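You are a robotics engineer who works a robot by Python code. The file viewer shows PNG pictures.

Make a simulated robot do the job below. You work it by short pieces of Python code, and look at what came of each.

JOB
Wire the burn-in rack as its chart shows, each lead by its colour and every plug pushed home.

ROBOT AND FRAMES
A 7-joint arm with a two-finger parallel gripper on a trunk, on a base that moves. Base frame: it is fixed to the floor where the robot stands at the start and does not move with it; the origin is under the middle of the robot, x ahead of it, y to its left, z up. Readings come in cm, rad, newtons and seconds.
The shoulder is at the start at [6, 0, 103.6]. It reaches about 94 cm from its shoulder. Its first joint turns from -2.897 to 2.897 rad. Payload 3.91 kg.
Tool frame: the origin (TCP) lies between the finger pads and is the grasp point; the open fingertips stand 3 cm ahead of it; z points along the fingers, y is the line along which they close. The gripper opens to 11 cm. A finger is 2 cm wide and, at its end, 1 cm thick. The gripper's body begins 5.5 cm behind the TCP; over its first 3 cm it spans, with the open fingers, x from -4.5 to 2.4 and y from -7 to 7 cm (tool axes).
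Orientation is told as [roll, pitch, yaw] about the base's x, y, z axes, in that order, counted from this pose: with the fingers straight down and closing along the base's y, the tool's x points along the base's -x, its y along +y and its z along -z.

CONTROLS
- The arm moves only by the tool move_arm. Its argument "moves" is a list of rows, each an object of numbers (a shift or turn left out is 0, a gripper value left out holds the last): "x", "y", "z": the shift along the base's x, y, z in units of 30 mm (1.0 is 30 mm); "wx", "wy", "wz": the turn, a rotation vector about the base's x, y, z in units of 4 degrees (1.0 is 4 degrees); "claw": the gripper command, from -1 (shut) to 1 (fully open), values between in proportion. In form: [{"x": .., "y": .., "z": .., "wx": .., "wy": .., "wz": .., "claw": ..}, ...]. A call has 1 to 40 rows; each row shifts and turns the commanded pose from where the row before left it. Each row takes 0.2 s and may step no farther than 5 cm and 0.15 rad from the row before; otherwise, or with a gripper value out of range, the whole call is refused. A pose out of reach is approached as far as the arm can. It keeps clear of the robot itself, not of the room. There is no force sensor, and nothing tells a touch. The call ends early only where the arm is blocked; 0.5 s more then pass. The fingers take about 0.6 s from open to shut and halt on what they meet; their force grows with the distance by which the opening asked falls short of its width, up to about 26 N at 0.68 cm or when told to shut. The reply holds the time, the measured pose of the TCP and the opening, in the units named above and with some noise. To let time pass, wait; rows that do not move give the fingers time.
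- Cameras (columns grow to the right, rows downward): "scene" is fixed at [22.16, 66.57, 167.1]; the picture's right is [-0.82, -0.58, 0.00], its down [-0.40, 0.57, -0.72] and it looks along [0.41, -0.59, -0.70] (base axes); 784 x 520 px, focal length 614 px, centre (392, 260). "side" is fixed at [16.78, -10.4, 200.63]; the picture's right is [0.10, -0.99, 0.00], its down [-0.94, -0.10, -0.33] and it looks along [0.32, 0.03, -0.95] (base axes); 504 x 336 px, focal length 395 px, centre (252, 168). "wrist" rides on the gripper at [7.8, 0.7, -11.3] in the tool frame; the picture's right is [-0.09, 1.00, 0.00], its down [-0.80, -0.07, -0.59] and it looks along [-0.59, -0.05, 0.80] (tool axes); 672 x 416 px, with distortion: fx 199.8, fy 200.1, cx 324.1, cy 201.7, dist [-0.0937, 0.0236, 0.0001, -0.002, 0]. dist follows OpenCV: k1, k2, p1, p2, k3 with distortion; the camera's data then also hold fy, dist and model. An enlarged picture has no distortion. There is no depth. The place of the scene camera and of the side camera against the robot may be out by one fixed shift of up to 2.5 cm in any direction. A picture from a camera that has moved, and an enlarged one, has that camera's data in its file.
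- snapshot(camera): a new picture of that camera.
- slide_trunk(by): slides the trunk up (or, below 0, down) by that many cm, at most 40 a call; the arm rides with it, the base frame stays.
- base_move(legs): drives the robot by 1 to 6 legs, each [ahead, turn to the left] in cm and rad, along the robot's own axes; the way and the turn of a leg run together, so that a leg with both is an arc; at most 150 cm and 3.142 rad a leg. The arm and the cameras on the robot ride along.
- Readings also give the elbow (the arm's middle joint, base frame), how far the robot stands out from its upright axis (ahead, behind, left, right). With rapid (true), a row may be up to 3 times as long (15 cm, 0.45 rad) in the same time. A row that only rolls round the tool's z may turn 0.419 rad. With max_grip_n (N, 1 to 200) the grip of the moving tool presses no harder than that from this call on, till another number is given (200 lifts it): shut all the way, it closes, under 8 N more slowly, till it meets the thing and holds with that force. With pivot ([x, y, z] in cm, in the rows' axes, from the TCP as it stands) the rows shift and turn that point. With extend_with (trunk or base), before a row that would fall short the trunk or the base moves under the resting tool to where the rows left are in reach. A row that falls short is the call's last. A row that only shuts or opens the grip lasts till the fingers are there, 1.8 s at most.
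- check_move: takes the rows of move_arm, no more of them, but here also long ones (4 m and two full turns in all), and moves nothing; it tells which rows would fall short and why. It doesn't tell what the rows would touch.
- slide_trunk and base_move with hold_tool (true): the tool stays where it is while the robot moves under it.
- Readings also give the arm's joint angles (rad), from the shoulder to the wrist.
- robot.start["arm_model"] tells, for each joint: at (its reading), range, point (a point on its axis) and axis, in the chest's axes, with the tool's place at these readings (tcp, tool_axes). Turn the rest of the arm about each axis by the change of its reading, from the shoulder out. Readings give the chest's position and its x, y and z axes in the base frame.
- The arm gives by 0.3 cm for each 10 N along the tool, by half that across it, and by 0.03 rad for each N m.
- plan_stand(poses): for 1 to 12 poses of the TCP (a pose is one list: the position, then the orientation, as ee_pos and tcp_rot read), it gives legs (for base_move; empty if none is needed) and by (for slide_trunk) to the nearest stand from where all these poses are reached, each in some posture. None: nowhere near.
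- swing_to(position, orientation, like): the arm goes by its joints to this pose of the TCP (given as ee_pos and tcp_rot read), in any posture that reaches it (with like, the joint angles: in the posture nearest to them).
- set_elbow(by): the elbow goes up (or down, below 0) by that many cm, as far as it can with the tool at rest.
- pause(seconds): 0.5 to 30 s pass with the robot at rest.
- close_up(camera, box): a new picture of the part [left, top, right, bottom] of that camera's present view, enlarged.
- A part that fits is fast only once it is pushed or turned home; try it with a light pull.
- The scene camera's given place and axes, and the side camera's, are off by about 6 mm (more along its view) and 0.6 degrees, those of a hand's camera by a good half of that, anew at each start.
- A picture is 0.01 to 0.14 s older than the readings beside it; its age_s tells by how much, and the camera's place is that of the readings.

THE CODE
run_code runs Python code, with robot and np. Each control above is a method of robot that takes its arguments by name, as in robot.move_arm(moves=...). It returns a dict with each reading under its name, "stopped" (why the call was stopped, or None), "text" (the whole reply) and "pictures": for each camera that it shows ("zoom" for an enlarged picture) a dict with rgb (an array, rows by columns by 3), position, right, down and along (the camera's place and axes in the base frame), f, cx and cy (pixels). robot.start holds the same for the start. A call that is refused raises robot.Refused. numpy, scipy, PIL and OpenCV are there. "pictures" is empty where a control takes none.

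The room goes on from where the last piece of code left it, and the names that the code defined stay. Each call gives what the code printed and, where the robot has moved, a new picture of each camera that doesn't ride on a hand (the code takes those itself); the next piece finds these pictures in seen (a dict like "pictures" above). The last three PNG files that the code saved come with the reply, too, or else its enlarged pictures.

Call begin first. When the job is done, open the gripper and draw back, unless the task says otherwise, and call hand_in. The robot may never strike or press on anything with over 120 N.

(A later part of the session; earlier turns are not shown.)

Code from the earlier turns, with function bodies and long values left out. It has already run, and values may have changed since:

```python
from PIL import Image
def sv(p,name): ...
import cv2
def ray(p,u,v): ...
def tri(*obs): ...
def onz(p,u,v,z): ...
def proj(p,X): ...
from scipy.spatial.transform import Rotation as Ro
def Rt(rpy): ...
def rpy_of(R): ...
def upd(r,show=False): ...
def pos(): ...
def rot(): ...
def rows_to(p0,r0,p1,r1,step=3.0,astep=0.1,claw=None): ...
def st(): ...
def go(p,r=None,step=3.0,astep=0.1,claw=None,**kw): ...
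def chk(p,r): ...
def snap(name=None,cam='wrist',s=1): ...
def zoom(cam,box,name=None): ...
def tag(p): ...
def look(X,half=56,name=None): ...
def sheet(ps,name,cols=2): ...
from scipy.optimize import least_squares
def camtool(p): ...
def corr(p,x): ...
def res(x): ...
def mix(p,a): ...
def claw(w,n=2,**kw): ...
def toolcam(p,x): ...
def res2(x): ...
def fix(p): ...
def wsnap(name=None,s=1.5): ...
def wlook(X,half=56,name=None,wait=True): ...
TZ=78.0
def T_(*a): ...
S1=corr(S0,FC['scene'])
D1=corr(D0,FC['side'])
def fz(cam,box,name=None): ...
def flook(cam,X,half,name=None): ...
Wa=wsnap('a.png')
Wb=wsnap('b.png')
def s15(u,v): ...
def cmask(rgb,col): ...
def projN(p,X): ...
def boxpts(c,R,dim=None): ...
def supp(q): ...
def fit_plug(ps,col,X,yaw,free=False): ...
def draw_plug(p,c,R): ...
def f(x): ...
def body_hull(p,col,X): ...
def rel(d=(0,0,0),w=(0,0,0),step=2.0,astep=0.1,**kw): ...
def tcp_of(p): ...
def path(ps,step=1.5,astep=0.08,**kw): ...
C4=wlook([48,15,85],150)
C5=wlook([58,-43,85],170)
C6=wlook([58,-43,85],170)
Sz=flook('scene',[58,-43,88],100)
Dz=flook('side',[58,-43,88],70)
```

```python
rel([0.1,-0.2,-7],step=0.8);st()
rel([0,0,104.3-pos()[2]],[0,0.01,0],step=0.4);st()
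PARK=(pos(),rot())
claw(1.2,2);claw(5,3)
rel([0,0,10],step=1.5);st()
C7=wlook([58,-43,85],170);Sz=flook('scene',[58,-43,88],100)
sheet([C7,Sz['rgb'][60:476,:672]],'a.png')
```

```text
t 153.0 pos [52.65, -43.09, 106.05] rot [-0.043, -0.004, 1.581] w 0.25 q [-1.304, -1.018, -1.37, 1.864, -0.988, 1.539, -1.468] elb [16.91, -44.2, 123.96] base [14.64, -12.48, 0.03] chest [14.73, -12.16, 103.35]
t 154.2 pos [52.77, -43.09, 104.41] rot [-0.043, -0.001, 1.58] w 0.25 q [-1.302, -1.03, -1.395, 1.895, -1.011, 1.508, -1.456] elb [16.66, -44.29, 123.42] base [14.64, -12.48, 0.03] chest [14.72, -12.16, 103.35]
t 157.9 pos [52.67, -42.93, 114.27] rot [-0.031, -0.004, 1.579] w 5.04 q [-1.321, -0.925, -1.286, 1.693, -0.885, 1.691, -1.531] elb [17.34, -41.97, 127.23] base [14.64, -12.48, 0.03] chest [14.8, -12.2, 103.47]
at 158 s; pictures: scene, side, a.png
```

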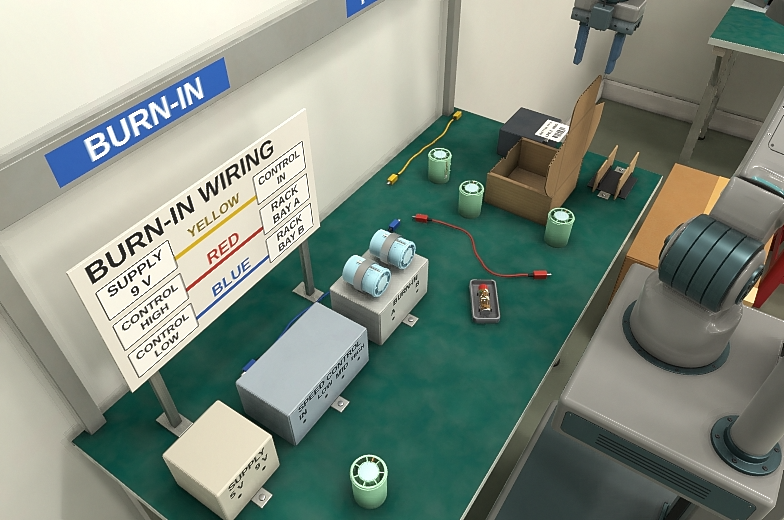

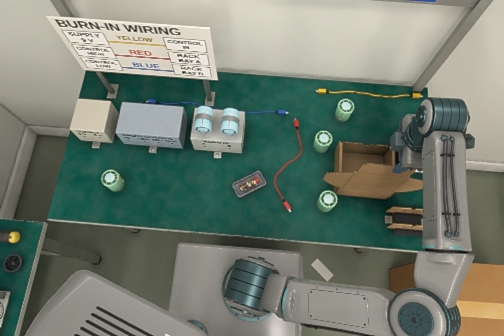

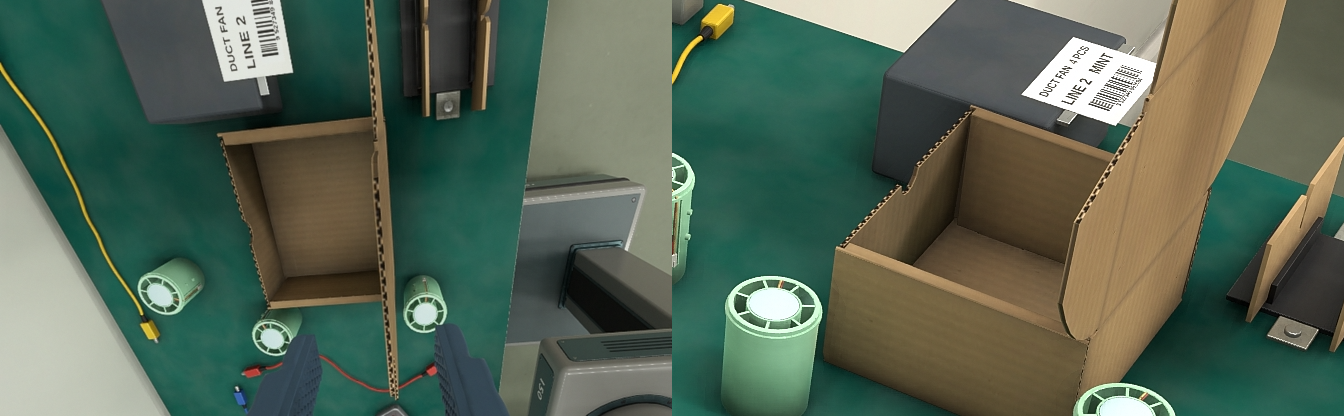

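```python
claw(11,2)
path([[52,-20,116,0.8],[52,4,104,0]],step=3,astep=0.12)
SK={'B':[63.0,-0.35,81.9],'A':[62.85,7.7,81.9],'HIGH':[62.6,18.15,81.9],'MID':[62.5,22.5,81.9],'LOW':[62.45,26.8,81.9],'IN':[62.35,32.4,81.9],'9V':[62.1,41.6,81.9],'5V':[62,46,81.9]}
V=[]
go([57,4,88],[0,-0.3,0]);st();V.append(wlook([63,4,82],100))
go([57,22,88],[0,-0.3,0]);st();V.append(wlook([63,22,82],100))
go([57,37,91],[0,-0.3,0]);st();V.append(wlook([63,37,82],100));V.append(wlook(SK['9V'],56))
sheet(V,'a.png')
```

```text
t 163.2 pos [52.21, 4.01, 104.09] rot [-0.004, 0.006, -0.002] w 10.98 q [-1.225, 0.026, -0.791, 2.159, 0.021, 0.97, 0.452] elb [24.53, -9.38, 141.36] base [14.64, -12.48, 0.03] chest [14.79, -12.19, 103.48]
t 164.8 pos [56.79, 3.91, 87.99] rot [-0.001, -0.3, 0.004] w 10.98 q [-0.962, 0.398, -0.559, 2.379, 0.403, 0.166, 0.101] elb [32.0, 1.6, 137.26] base [14.64, -12.48, 0.03] chest [14.77, -12.19, 103.45]
t 167.0 pos [57.08, 22.06, 87.86] rot [0.0, -0.306, 0.003] w 10.98 q [-1.365, 0.649, -0.688, 2.007, 0.414, 0.424, 0.487] elb [27.48, 12.24, 131.73] base [14.64, -12.48, 0.03] chest [14.79, -12.16, 103.45]
t 169.2 pos [56.94, 36.96, 91.0] rot [-0.002, -0.303, 0.001] w 10.98 q [-1.466, 0.852, -0.744, 1.529, 0.407, 0.773, 0.721] elb [25.75, 18.09, 126.32] base [14.64, -12.48, 0.03] chest [14.8, -12.17, 103.52]
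at 170 s; pictures: scene, side, a.png
```

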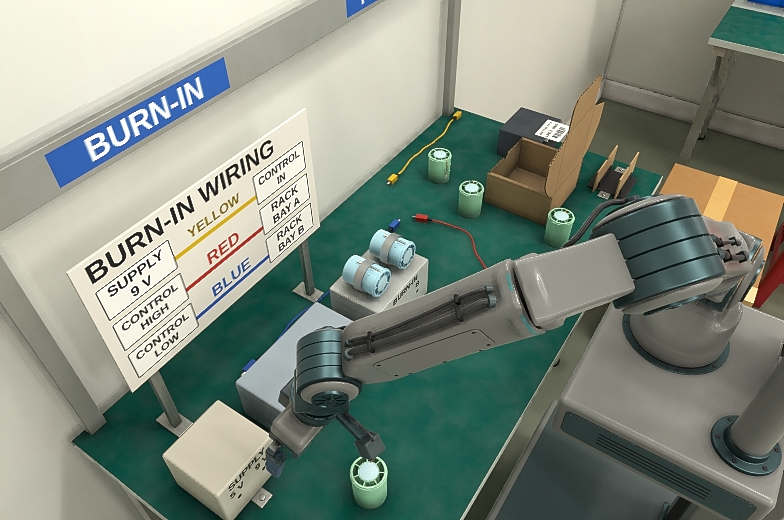

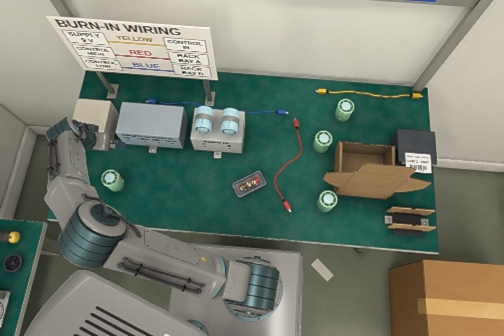

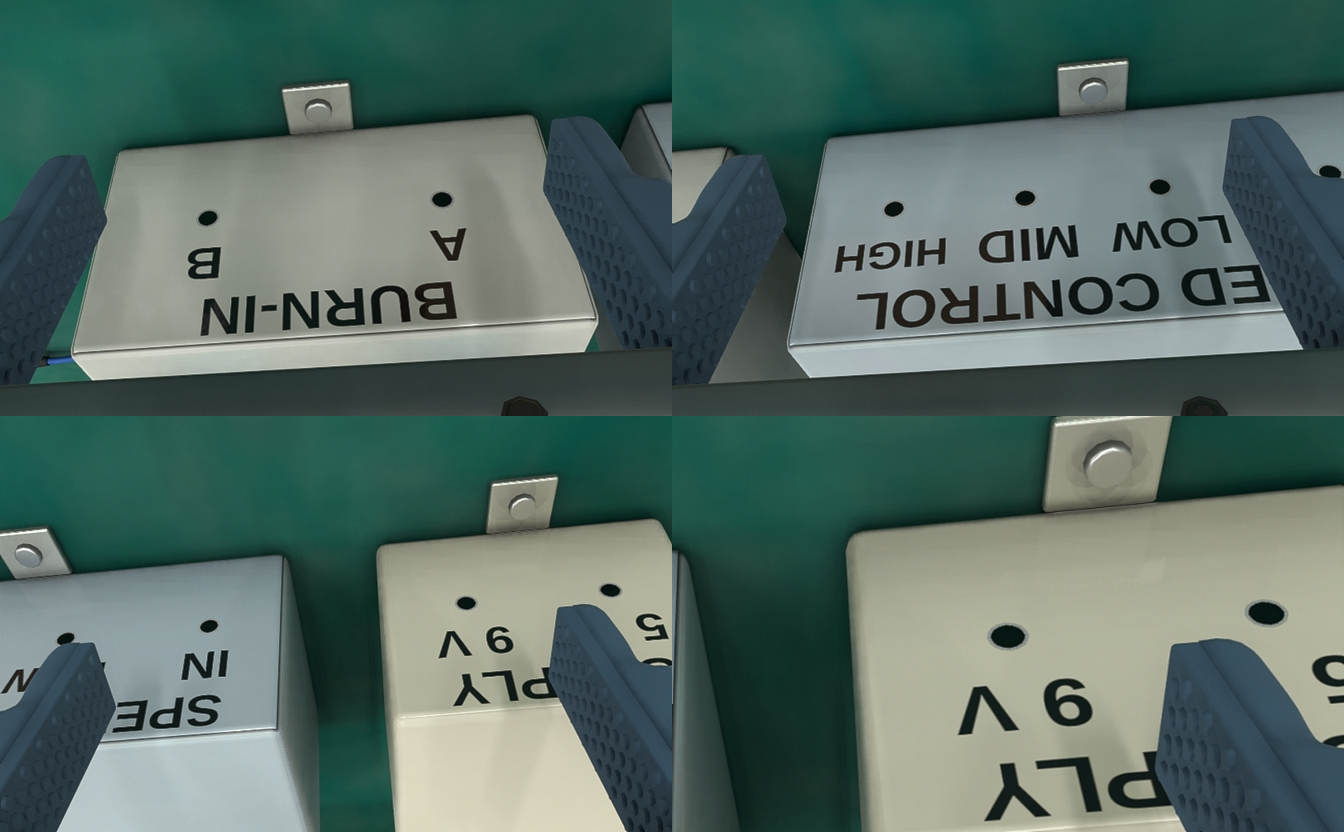

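```python
def find_hole(p,X,tol=0.7):
    g=p['rgb'].astype(float).mean(2);c=proj(p,X);d=np.linalg.norm(np.array(X)-p['position']);s=p['f']/d
    x0,y0=int(c[0]-1.2*s),int(c[1]-1.2*s);x1,y1=int(c[0]+1.2*s),int(c[1]+1.2*s)
    if x0<0 or y0<0 or x1>g.shape[1] or y1>g.shape[0]: return None
    sub=g[y0:y1,x0:x1];bg=np.percentile(sub,80);th=(bg+sub.min())/2
    n,lab,stt,cen=cv2.connectedComponentsWithStats((sub<th).astype(np.uint8))
    cs=abs((np.array(X)-p['position'])[0])/d
    zc=(np.array(X)-p['position'])@p['along']/d
    ex=np.pi*(0.31*s)**2*cs/zc**3;best=None
    for i in range(1,n):
        q=cen[i]+[x0,y0]+0.5;a=stt[i,4]
        if 0.6*ex<a<1.5*ex and np.linalg.norm(q-c)<tol*s and a/(stt[i,2]*stt[i,3])>0.66 and (best is None or np.linalg.norm(q-c)<np.linalg.norm(best-c)): best=q
    return best
SO={k:[] for k in SK}
def survey():
    upd(robot.pause(seconds=0.5));y=pos()[1];out=[]
    for k,X in SK.items():
        if abs(X[1]-y)<11:
            p=wlook(X,56,wait=False);q=find_hole(p,X)
            if q is not None:
                SO[k].append(({a:b for a,b in p.items() if a!='rgb'},*q));out.append(k)
    print(pos(),out)
survey()
for p,r in [([56,43,88],[0,-0.3,0]),([57,41,98],[0,0,0]),([57,34,96],[0,0,0]),([56,31,88],[0,-0.2,0]),([57.5,25,86],[0,0,0]),([54,24,84],[0,-0.5,0]),([56,20,96],[0,0,0]),([57,16,86],[0,0,0]),([54,10,84],[0,-0.3,0]),([55,8,97],[0,0,0]),([57,5,86],[0,0,0]),([56,0,85],[0,-0.3,0]),([55,-1,96],[0,0,0])]:
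    go(p,r);survey()
for k,o in SO.items():
    if len(o)>1: X,e=tri(*o);print(k,X,e);SK[k]=X
```

```text
[57.   36.94 90.99] ['IN', '9V']
[56.05 43.1  88.3 ] ['9V']
[56.9  41.12 97.84] ['IN', '9V']
[56.92 34.   96.06] ['LOW', 'IN', '9V']
[55.93 30.77 87.98] ['MID', 'LOW', 'IN']
[57.69 25.17 86.08] ['HIGH', 'MID', 'LOW']
[54.01 24.12 83.81] ['HIGH', 'MID', 'LOW']
[55.99 19.74 96.08] ['HIGH', 'MID', 'LOW']
[56.98 16.08 86.04] ['A', 'HIGH', 'MID']
[53.98 10.06 84.  ] ['A', 'HIGH']
[55.19  7.72 97.05] ['B', 'A']
[56.84  5.09 85.97] ['B', 'A']
[55.9   0.07 84.99] ['B', 'A']
[55.13 -0.97 96.01] ['B', 'A']
B [62.99 -0.31 81.96] [0.02, 0.03, 0.05, 0.02]
A [62.88  7.68 81.92] [0.06, 0.06, 0.02, 0.07, 0.05, 0.03]
HIGH [62.73 18.21 81.9 ] [0.07, 0.07, 0.01, 0.06, 0.05]
MID [62.64 22.6  81.89] [0.05, 0.06, 0.07, 0.01, 0.05]
LOW [62.55 27.02 81.87] [0.11, 0.06, 0.08, 0.06, 0.03]
IN [62.28 32.46 82.04] [0.06, 0.02, 0.07, 0.09]
9V [62.01 41.7  82.2 ] [0.0, 0.02, 0.03, 0.04]
at 193 s; pictures: scene, side, 378_zoom.png, 382_zoom.png, 384_zoom.png
```

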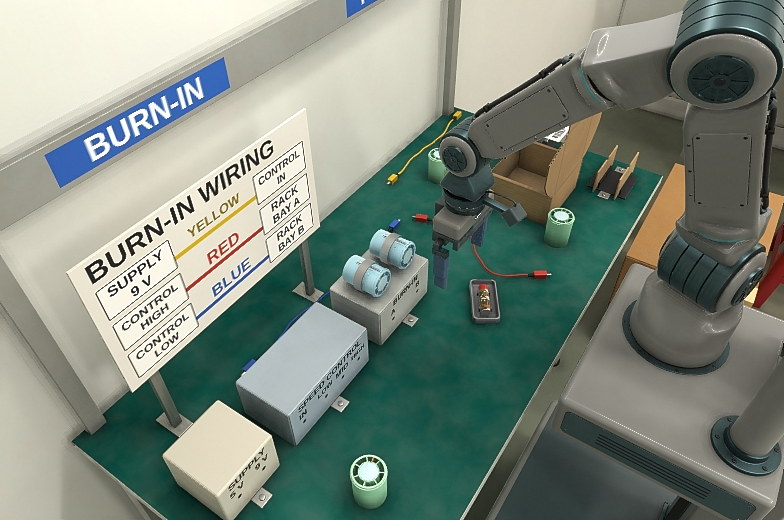

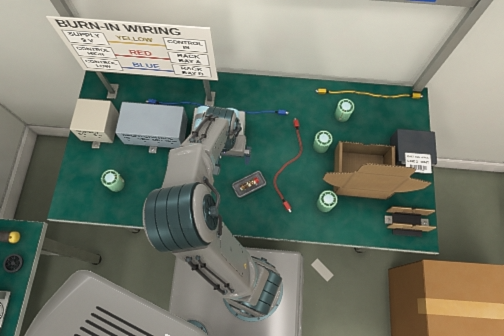

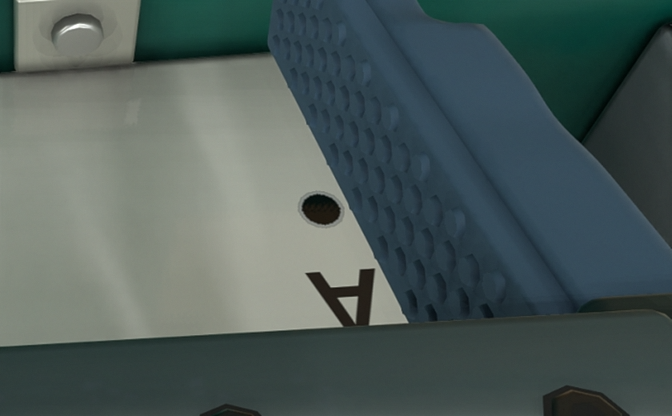

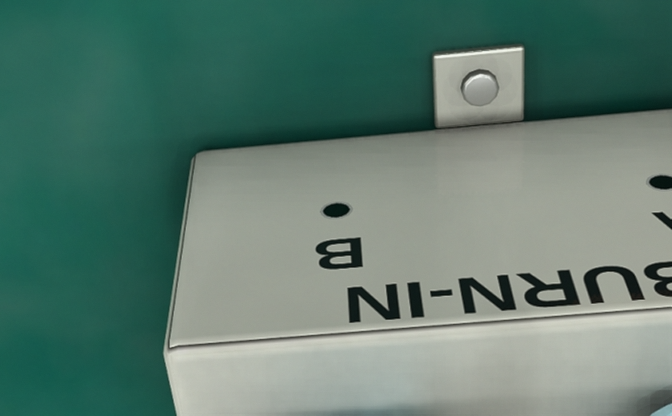

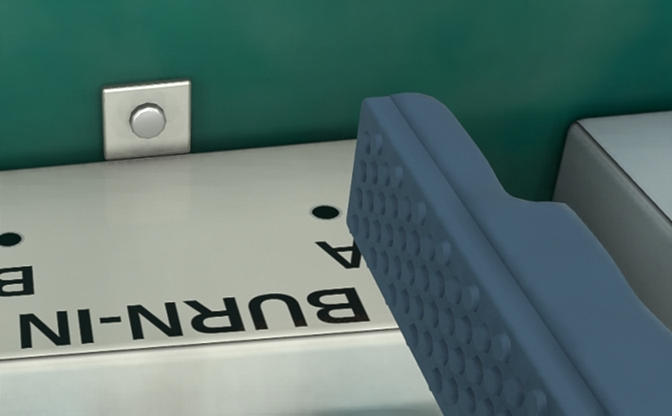

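```python
ks=[k for k in SO if len(SO[k])>1]
def f(x):
    e=[]
    for i,k in enumerate(ks):
        X=np.array([x[0]+x[1]*x[3+i],x[3+i],x[2]])
        for p,u,v in SO[k]:
            o,d=ray(p,u,v);e+=list((X-o)-d*((X-o)@d))
    return e
s=least_squares(f,[63,-0.02,82]+[SK[k][1] for k in ks]);print(s.x,s.x[1],s.fun.std())
for i,k in enumerate(ks): SK[k]=np.array([s.x[0]+s.x[1]*s.x[3+i],s.x[3+i],s.x[2]])
YAWS=-s.x[1]
go([56,4,104],[0,0,0]);F1=wlook([65,4,89],90)
go([66,4,106],[0,0,0]);F2=wlook([65,4,89],90)
g=flook('scene',[66,4,108],80)
sheet([F1,F2,g['rgb'][60:476,:672]],'a.png')
```

```text
[63.03 -0.02 81.93 -0.32  7.68 18.22 22.61 27.02 32.44 41.73] -0.01983823130859733 0.03663904411503157
at 197 s; pictures: scene, side, a.png
```

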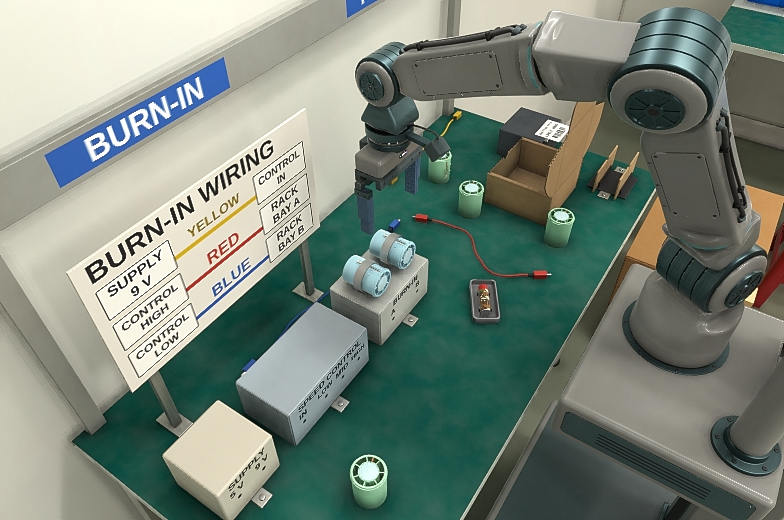

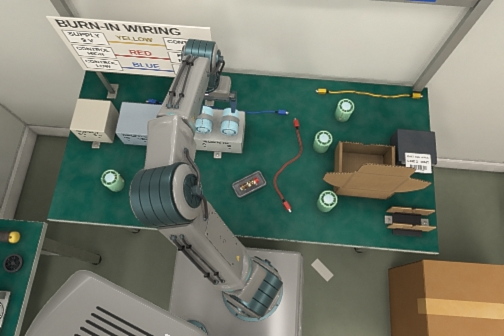

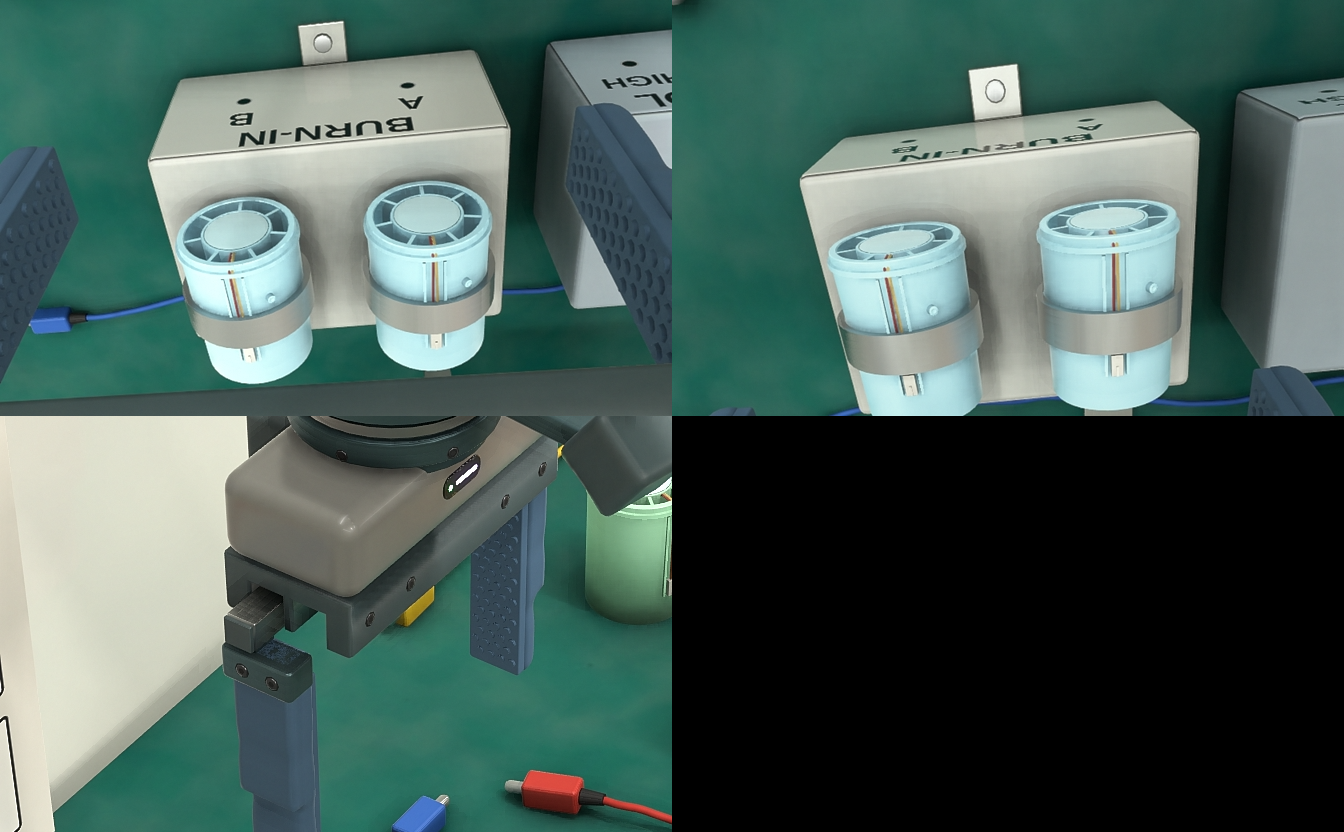

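```python
print('fanA hub',tri((F1,428,213),(F2,1107-672,218)),'fanB hub',tri((F1,237,230),(F2,896-672,242)),'rack corner',tri((F1,149,160),(F2,801-672,180)))
claw(4,2)
path([[70,-12,106,0.6],[80,-26,102,1.57]],step=3,astep=0.12)
Y1=wlook([89,-29,78.7],56)
c,R=fit_plug([Y1],'yellow',[89,-29,78.7],1.57)
sheet([draw_plug(Y1,c,R),wsnap()],'a.png')
```

```text
fanA hub (array([65.18,  7.84, 89.5 ]), [0.08, 0.08]) fanB hub (array([65.36, -0.23, 89.51]), [0.05, 0.05]) rack corner (array([63.5 , -4.26, 86.21]), [0.05, 0.05])
t 201.0 pos [79.92, -26.01, 102.2] rot [0.005, -0.003, 1.577] w 3.96 q [-0.066, 0.738, -0.574, 1.239, 0.393, 1.279, -2.053] elb [49.0, -11.4, 129.41] base [14.64, -12.48, 0.03] chest [14.81, -12.13, 103.55]
plug [ 88.72 -29.13  78.6 ] rpy [0.   0.   1.62] rms 0.66
at 202 s; pictures: scene, side, a.png
```

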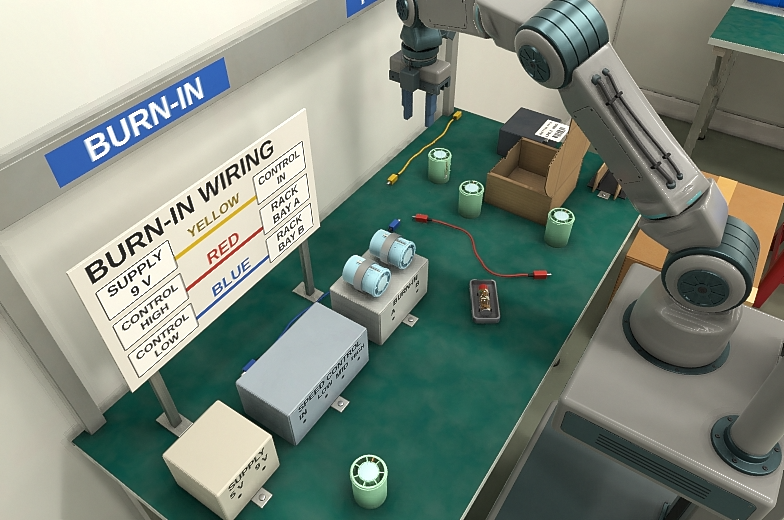

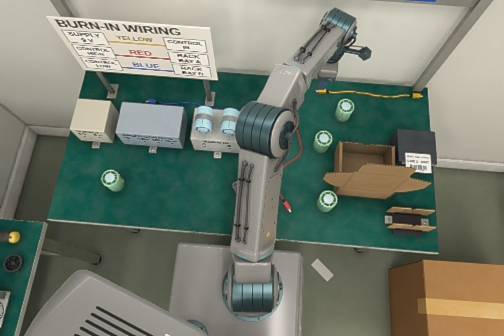

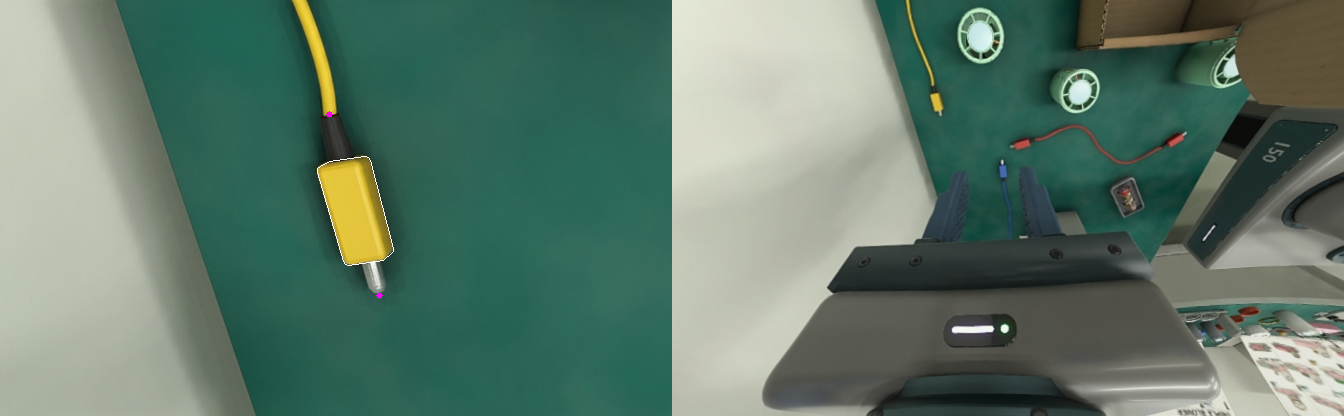

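```python
print('back edge',onz(Y1,120,5,78),onz(Y1,250,400,78))
print('baseboard foot',onz(Wa,*s15(200,297),0),onz(Wb,*s15(150,398),0),onz(D1,470,169,0),onz(S1,605,97,0))
print('corner',tri((Wa,*s15(135,300),),(S1,604,97)))
def onx(p,u,v,x):
    o,d=ray(p,u,v);return o+d*(x-o[0])/d[0]
print('post foot',onz(S1,449,116,78),onz(D1,419,89,78))
for uv in [(60,187),(231,87),(45,153),(222,58),(0,240),(400,0),(0,150)]: print(uv,onx(S1,*uv,91))
w=wsnap()
a=wlook([96,-29,90],200);b=wlook([96,-60,85],200);sheet([a,b],'a.png')
```

```text
back edge [ 93.86 -34.39  78.  ] [ 93.74 -23.92  78.  ]
baseboard foot [  99.1  -192.32    0.  ] [  99.96 -206.68    0.  ] [  97.37 -121.1     0.  ] [  98.87 -239.2     0.  ]
corner (array([  95.92, -227.69,    5.01]), [1.12, 1.12])
post foot [ 93.19 -62.02  78.  ] [ 93.84 -62.91  78.  ]
(60, 187) [ 91.    39.56 118.87]
(231, 87) [ 91.    10.03 119.33]
(45, 153) [ 91.    39.42 123.84]
(222, 58) [ 91.    10.55 124.21]
(0, 240) [ 91.    48.54 116.67]
(400, 0) [ 91.   -35.62 117.77]
(0, 150) [ 91.    43.74 126.66]
at 204 s; pictures: scene, side, a.png
```

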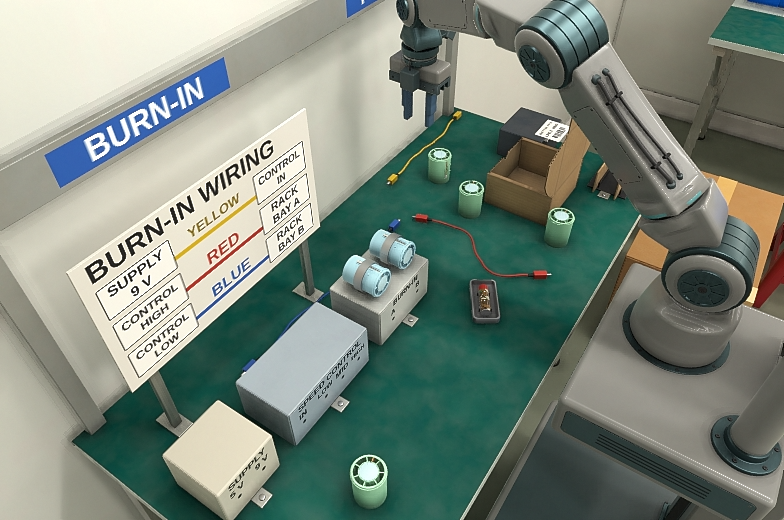

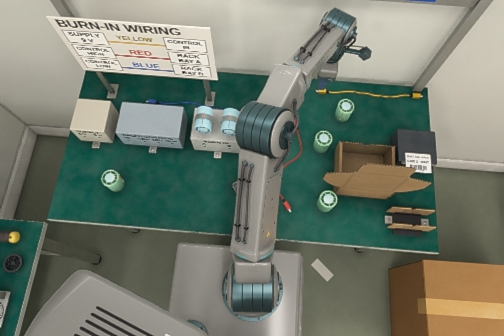

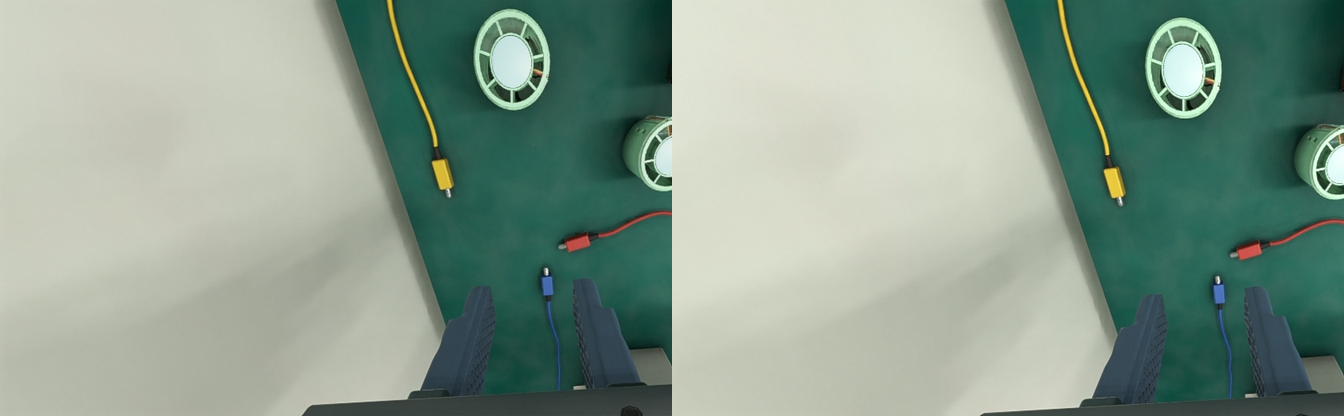

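```python
claw(3.5,2)
path([[81,-26,88,-0.06,0,1.62],[85,-28,85,-0.06,0,1.62]],step=2)
path([[88.55,-29.45,84,-0.06,0,1.62]],step=0.7)
Y2=wlook(c,56)
c,R=fit_plug([Y2],'yellow',c,1.62);fit_plug([Y1,Y2],'yellow',c,1.62,True)
sheet([draw_plug(Y2,c,R),wsnap()],'a.png')
```

```text
t 207.0 pos [85.05, -28.17, 84.69] rot [-0.059, 0.0, 1.616] w 3.51 q [0.031, 1.04, -0.476, 1.162, 0.513, 0.995, -2.149] elb [54.91, -13.92, 120.03] base [14.64, -12.48, 0.03] chest [14.84, -12.19, 103.6]
t 208.6 pos [88.52, -29.38, 84.19] rot [-0.059, 0.0, 1.614] w 3.51 q [0.087, 1.159, -0.469, 0.915, 0.501, 1.105, -2.093] elb [56.91, -15.81, 115.71] base [14.64, -12.48, 0.03] chest [14.85, -12.2, 103.6]
plug [ 88.76 -29.16  78.6 ] rpy [0.   0.   1.62] rms 0.63
plug [ 88.77 -29.09  78.45] rpy [0.   0.   1.62] rms 0.76
at 210 s; pictures: scene, side, a.png
```

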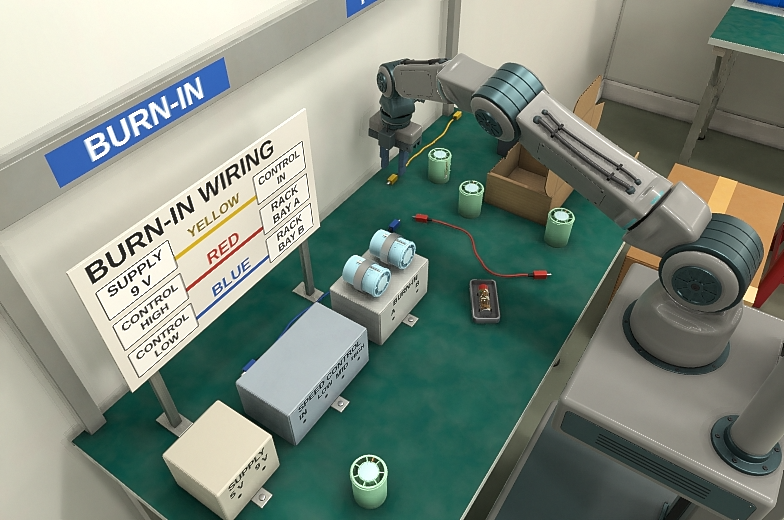

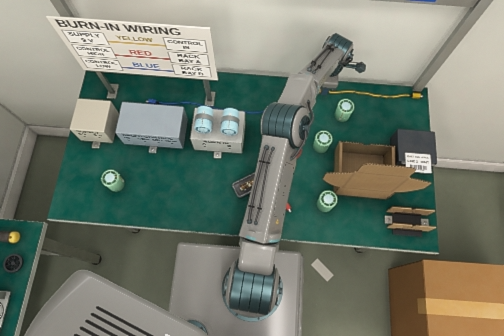

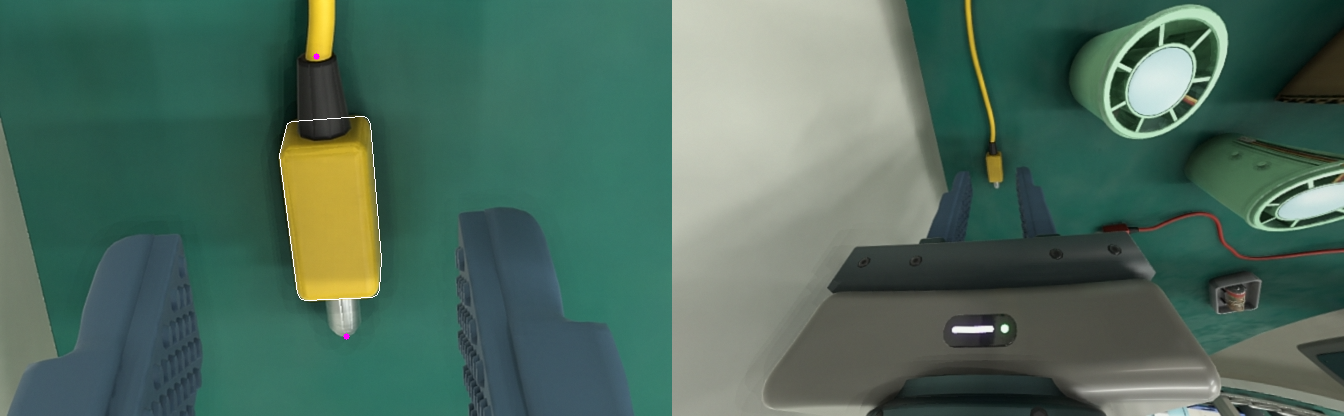

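```python
def grasp_target(c,tR,ahead=0.3,clear=0.2,w=3.5):
    # TCP such that the plug centre is 'ahead' cm in front of the fingers' mid plane and the lowest finger corner is 'clear' above the bench
    low=min((tR@np.array([sx,sy*(w/2+0.6),3.0]))[2] for sx in(-1,1) for sy in(-1,1))
    z=TZ+clear-low
    zt=(c[2]-z+ahead*tR[2,0])/tR[2,2]
    return c-tR@np.array([-ahead,0,zt])
def descend(p,c,R,ahead=0.3,clear=0.2,w=3.5):
    tp,tR=tcp_of(p);yaw=np.arctan2(R[1,0],R[0,0]);dy=(yaw-rpy_of(tR)[2]+np.pi)%(2*np.pi)-np.pi
    tR2=Ro.from_euler('z',dy).as_matrix()@tR;g=grasp_target(c,tR2,ahead,clear,w);d=g-tp;print('d',d,'dyaw',round(dy,3))
    rel([d[0],d[1],0],[0,0,dy],step=1);rel([0,0,d[2]],step=0.8);st()
HELD={}
def close_on(col,c,R):
    p=wlook(c,56);c,R=fit_plug([p],col,c,np.arctan2(R[1,0],R[0,0]));tp,tR=tcp_of(p)
    ct=tR.T@(c-tp);at=tR.T@R[:,0];print('in tool',ct,at)
    claw(0,4);st();ct[1]=0;at[1]=0;at/=np.linalg.norm(at);HELD.update(c=ct,a=at,col=col)
    return p
def held_pose(p):
    tp,tR=tcp_of(p);a=tR@HELD['a'];y=tR[:,1];y=y-a*(y@a);y/=np.linalg.norm(y);return tp+tR@HELD['c'],np.c_[a,y,np.cross(a,y)]
def held_look(half=56):
    upd(robot.pause(seconds=0.5));return wlook(pos()+Rt(rot())@HELD['c'],half,wait=False)
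descend(Y2,c,R)
p0=close_on('yellow',c,R)
rel([0,0,2],step=1)
p1=held_look()
sheet([p0,draw_plug(p1,*held_pose(p1))],'a.png')
```

```text
d [ 0.12 -0.15 -2.9 ] dyaw 0.008
t 211.3 pos [88.66, -29.48, 81.33] rot [-0.06, -0.001, 1.627] w 3.51 q [0.099, 1.201, -0.449, 0.906, 0.501, 1.065, -2.107] elb [57.22, -16.35, 113.9] base [14.64, -12.48, 0.03] chest [14.86, -12.21, 103.6]
plug [ 88.79 -29.22  78.6 ] rpy [0.   0.   1.62] rms 0.93
in tool [-0.24 -0.04  2.75] [-1.   -0.01 -0.  ]
t 213.0 pos [88.65, -29.49, 81.33] rot [-0.06, 0.001, 1.627] w 1.21 q [0.099, 1.201, -0.449, 0.906, 0.501, 1.065, -2.107] elb [57.35, -16.48, 114.1] base [14.64, -12.48, 0.03] chest [14.86, -12.21, 103.6]
at 214 s; pictures: scene, side, a.png
```

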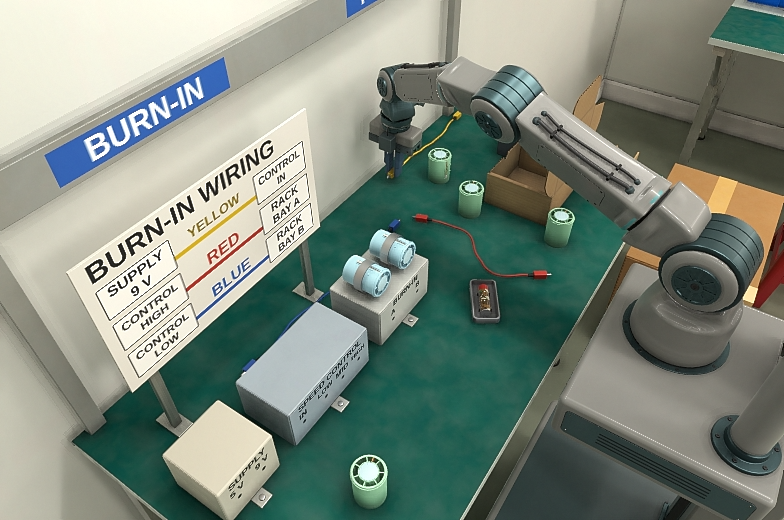

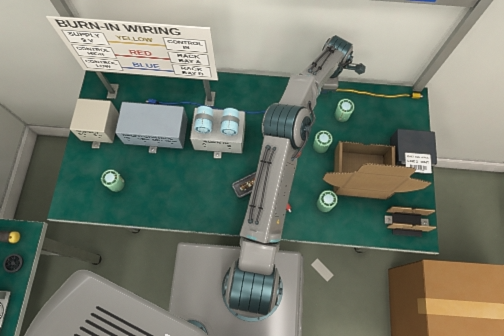

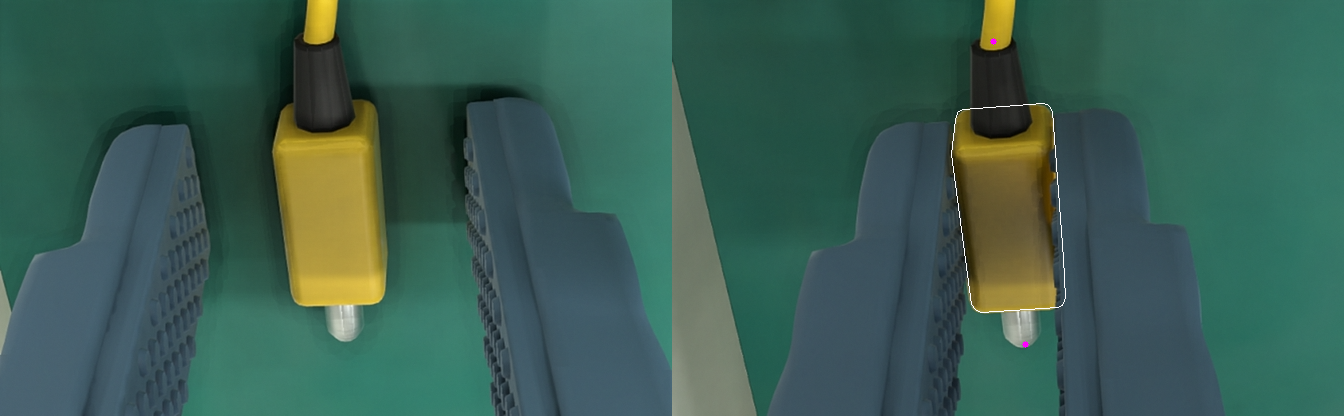

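```python
PT=[[86,-29.5,86.5,-0.1,0,1.62],[83,-31,92,-0.2,0,1.62],[81.5,-38,104,-0.3,0,1.62],[78,-41,114,-0.3,0,1.62],[76,-40,122,-0.3,0,1.62]]
rows=[];p0=pos();r0=rot()
for q in PT: rows+=rows_to(p0,r0,q[:3],q[3:],5,0.2);p0,r0=np.array(q[:3]),np.array(q[3:])
print(robot.check_move(moves=rows)['text'])
path(PT[:3],step=1.2)
a=flook('scene',[82,-40,90],120)
path(PT[3:],step=1.0)
upd(robot.pause(seconds=1))
b=flook('scene',[82,-40,90],120)
sheet([a,b],'a.png')
```

```text
every row is in reach
t 219.1 pos [81.61, -38.04, 104.18] rot [-0.302, 0.0, 1.624] w 1.21 q [0.213, 0.698, -0.459, 1.23, 0.522, 1.052, -2.349] elb [47.28, -18.67, 130.48] base [14.64, -12.48, 0.03] chest [14.81, -12.24, 103.49]
t 223.6 pos [75.82, -40.02, 121.99] rot [-0.301, 0.0, 1.624] w 1.21 q [0.288, 0.546, -0.501, 0.967, 0.454, 1.45, -2.295] elb [42.13, -19.71, 133.85] base [14.64, -12.48, 0.03] chest [14.85, -12.25, 103.45]
at 225 s; pictures: scene, side, a.png
```

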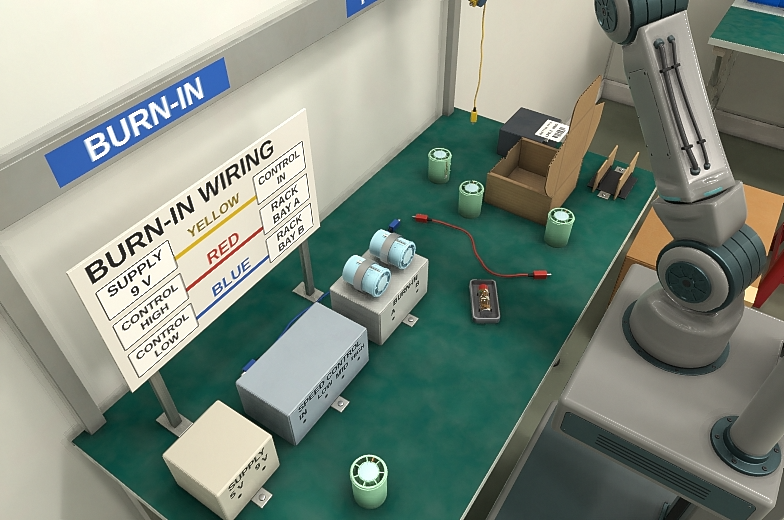

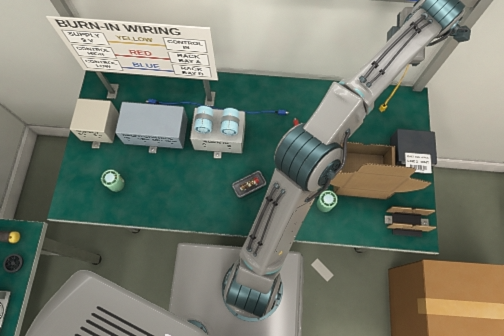

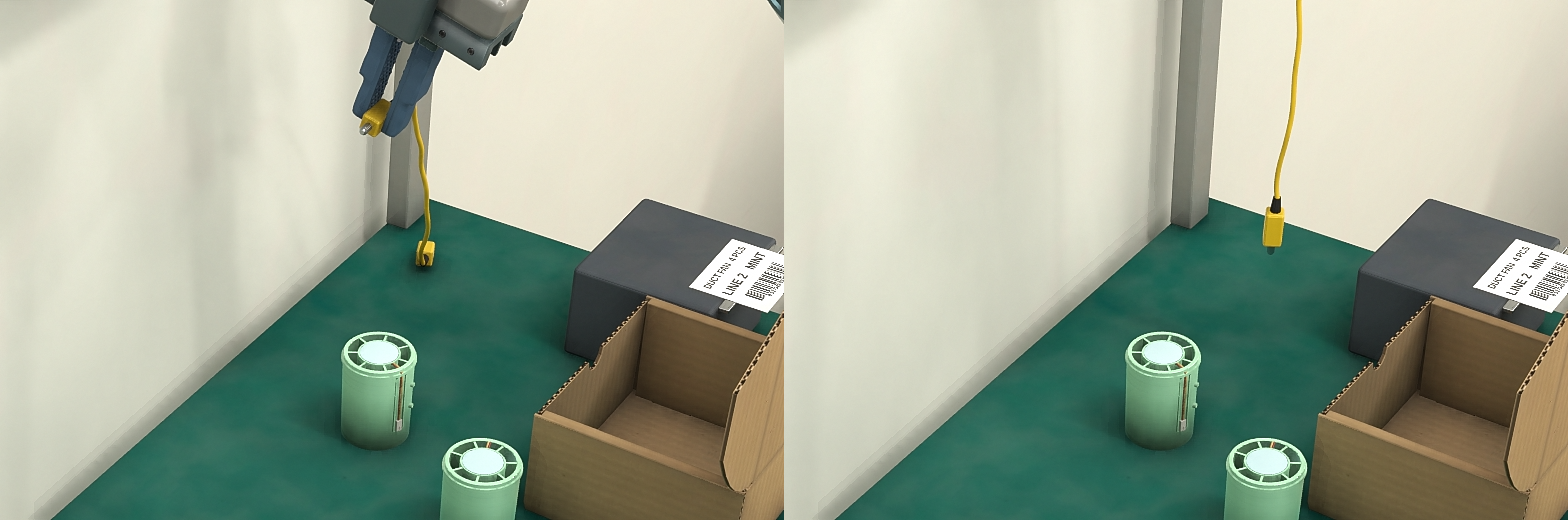

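```python
print(tri((S1,474,117),(D1,384,107)))
path([[72,-16,123,-0.2,0,1.6],[56,-3,123,0,0,1.5],[52,17,123,0,0,1.4]],step=1.3)
upd(robot.pause(seconds=1))
path([[52,17,112.5]],step=1)
upd(robot.pause(seconds=2))
a=flook('scene',[51,10,88],120);d=flook('side',[51,10,88],80,'b.png')
w=wsnap('c.png')
sv(a,'a.png')
```

```text
(array([ 78.23, -46.81,  90.33]), [0.19, 0.19])
t 236.4 pos [52.17, 16.82, 122.99] rot [0.003, 0.003, 1.395] w 1.2 q [-0.777, 0.105, -0.066, 1.497, 0.009, 1.543, -0.658] elb [26.3, -6.8, 141.02] base [14.64, -12.48, 0.03] chest [14.82, -12.24, 103.56]
t 240.2 pos [51.9, 17.05, 112.45] rot [0.005, 0.003, 1.396] w 1.2 q [-0.768, 0.124, -0.049, 1.778, 0.009, 1.244, -0.653] elb [26.61, -5.95, 140.51] base [14.64, -12.48, 0.03] chest [14.82, -12.24, 103.56]
at 243 s; pictures: scene, side, b.png, c.png, a.png
```

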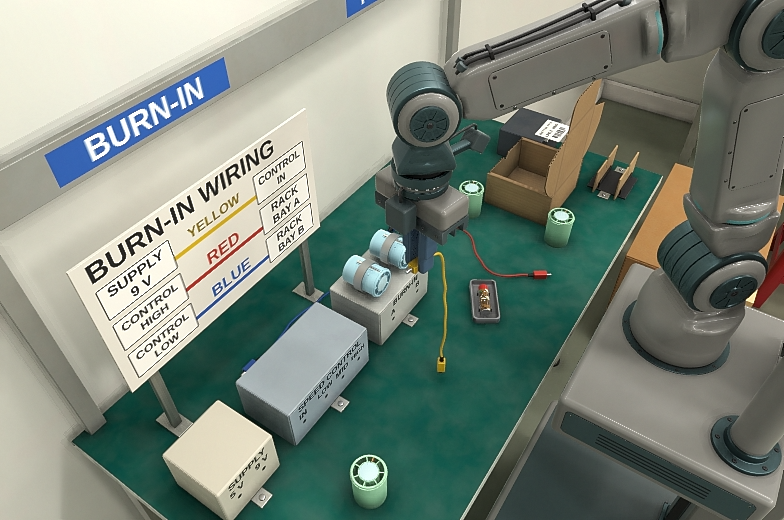

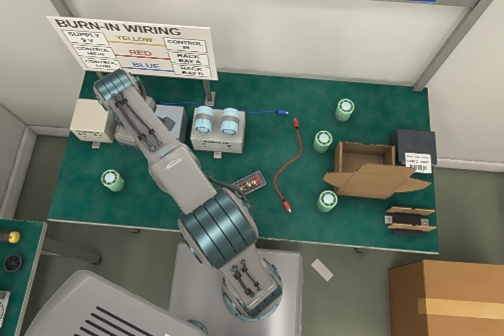

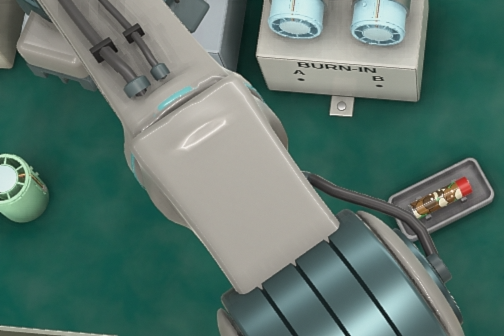

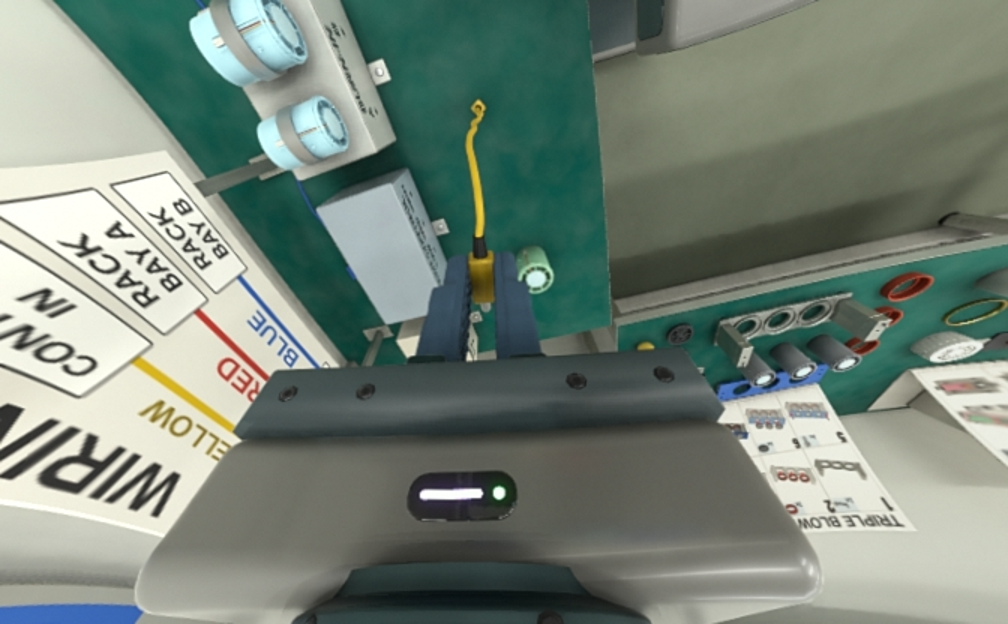

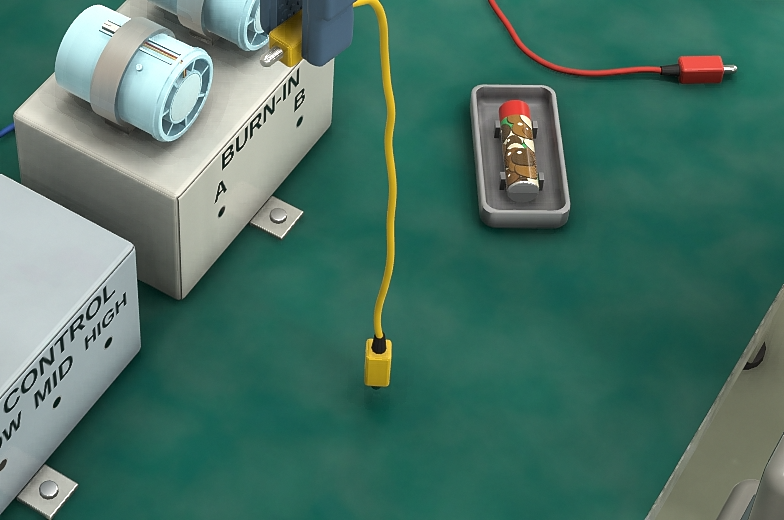

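```python
path([[52,18,111],[52.5,26,109],[53.5,33,104],[54.8,39,97,1.3],[56,42,90,1.0]],step=1.0)
a=flook('scene',[53,25,82],150)
path([[58,41.7,86.5,YAWS]],step=0.6,astep=0.06)
upd(robot.pause(seconds=1))
b=flook('scene',[53,25,82],150)
p1=held_look()
sheet([a,b],'a.png');Image.fromarray(draw_plug(p1,*held_pose(p1))).save('b.png')
```

```text
t 251.0 pos [56.12, 42.09, 89.99] rot [-0.001, 0.002, 1.0] w 1.2 q [-1.019, 0.906, -0.096, 1.168, 0.084, 1.072, -0.056] elb [37.54, 15.61, 123.75] base [14.64, -12.48, 0.03] chest [14.81, -12.13, 103.36]
t 254.7 pos [57.96, 41.77, 86.34] rot [0.0, 0.002, 0.022] w 1.2 q [-1.103, 0.997, -0.316, 1.14, 0.307, 1.052, 0.775] elb [36.38, 17.85, 121.46] base [14.64, -12.48, 0.03] chest [14.87, -12.11, 103.52]
at 256 s; pictures: scene, side, a.png, b.png
```

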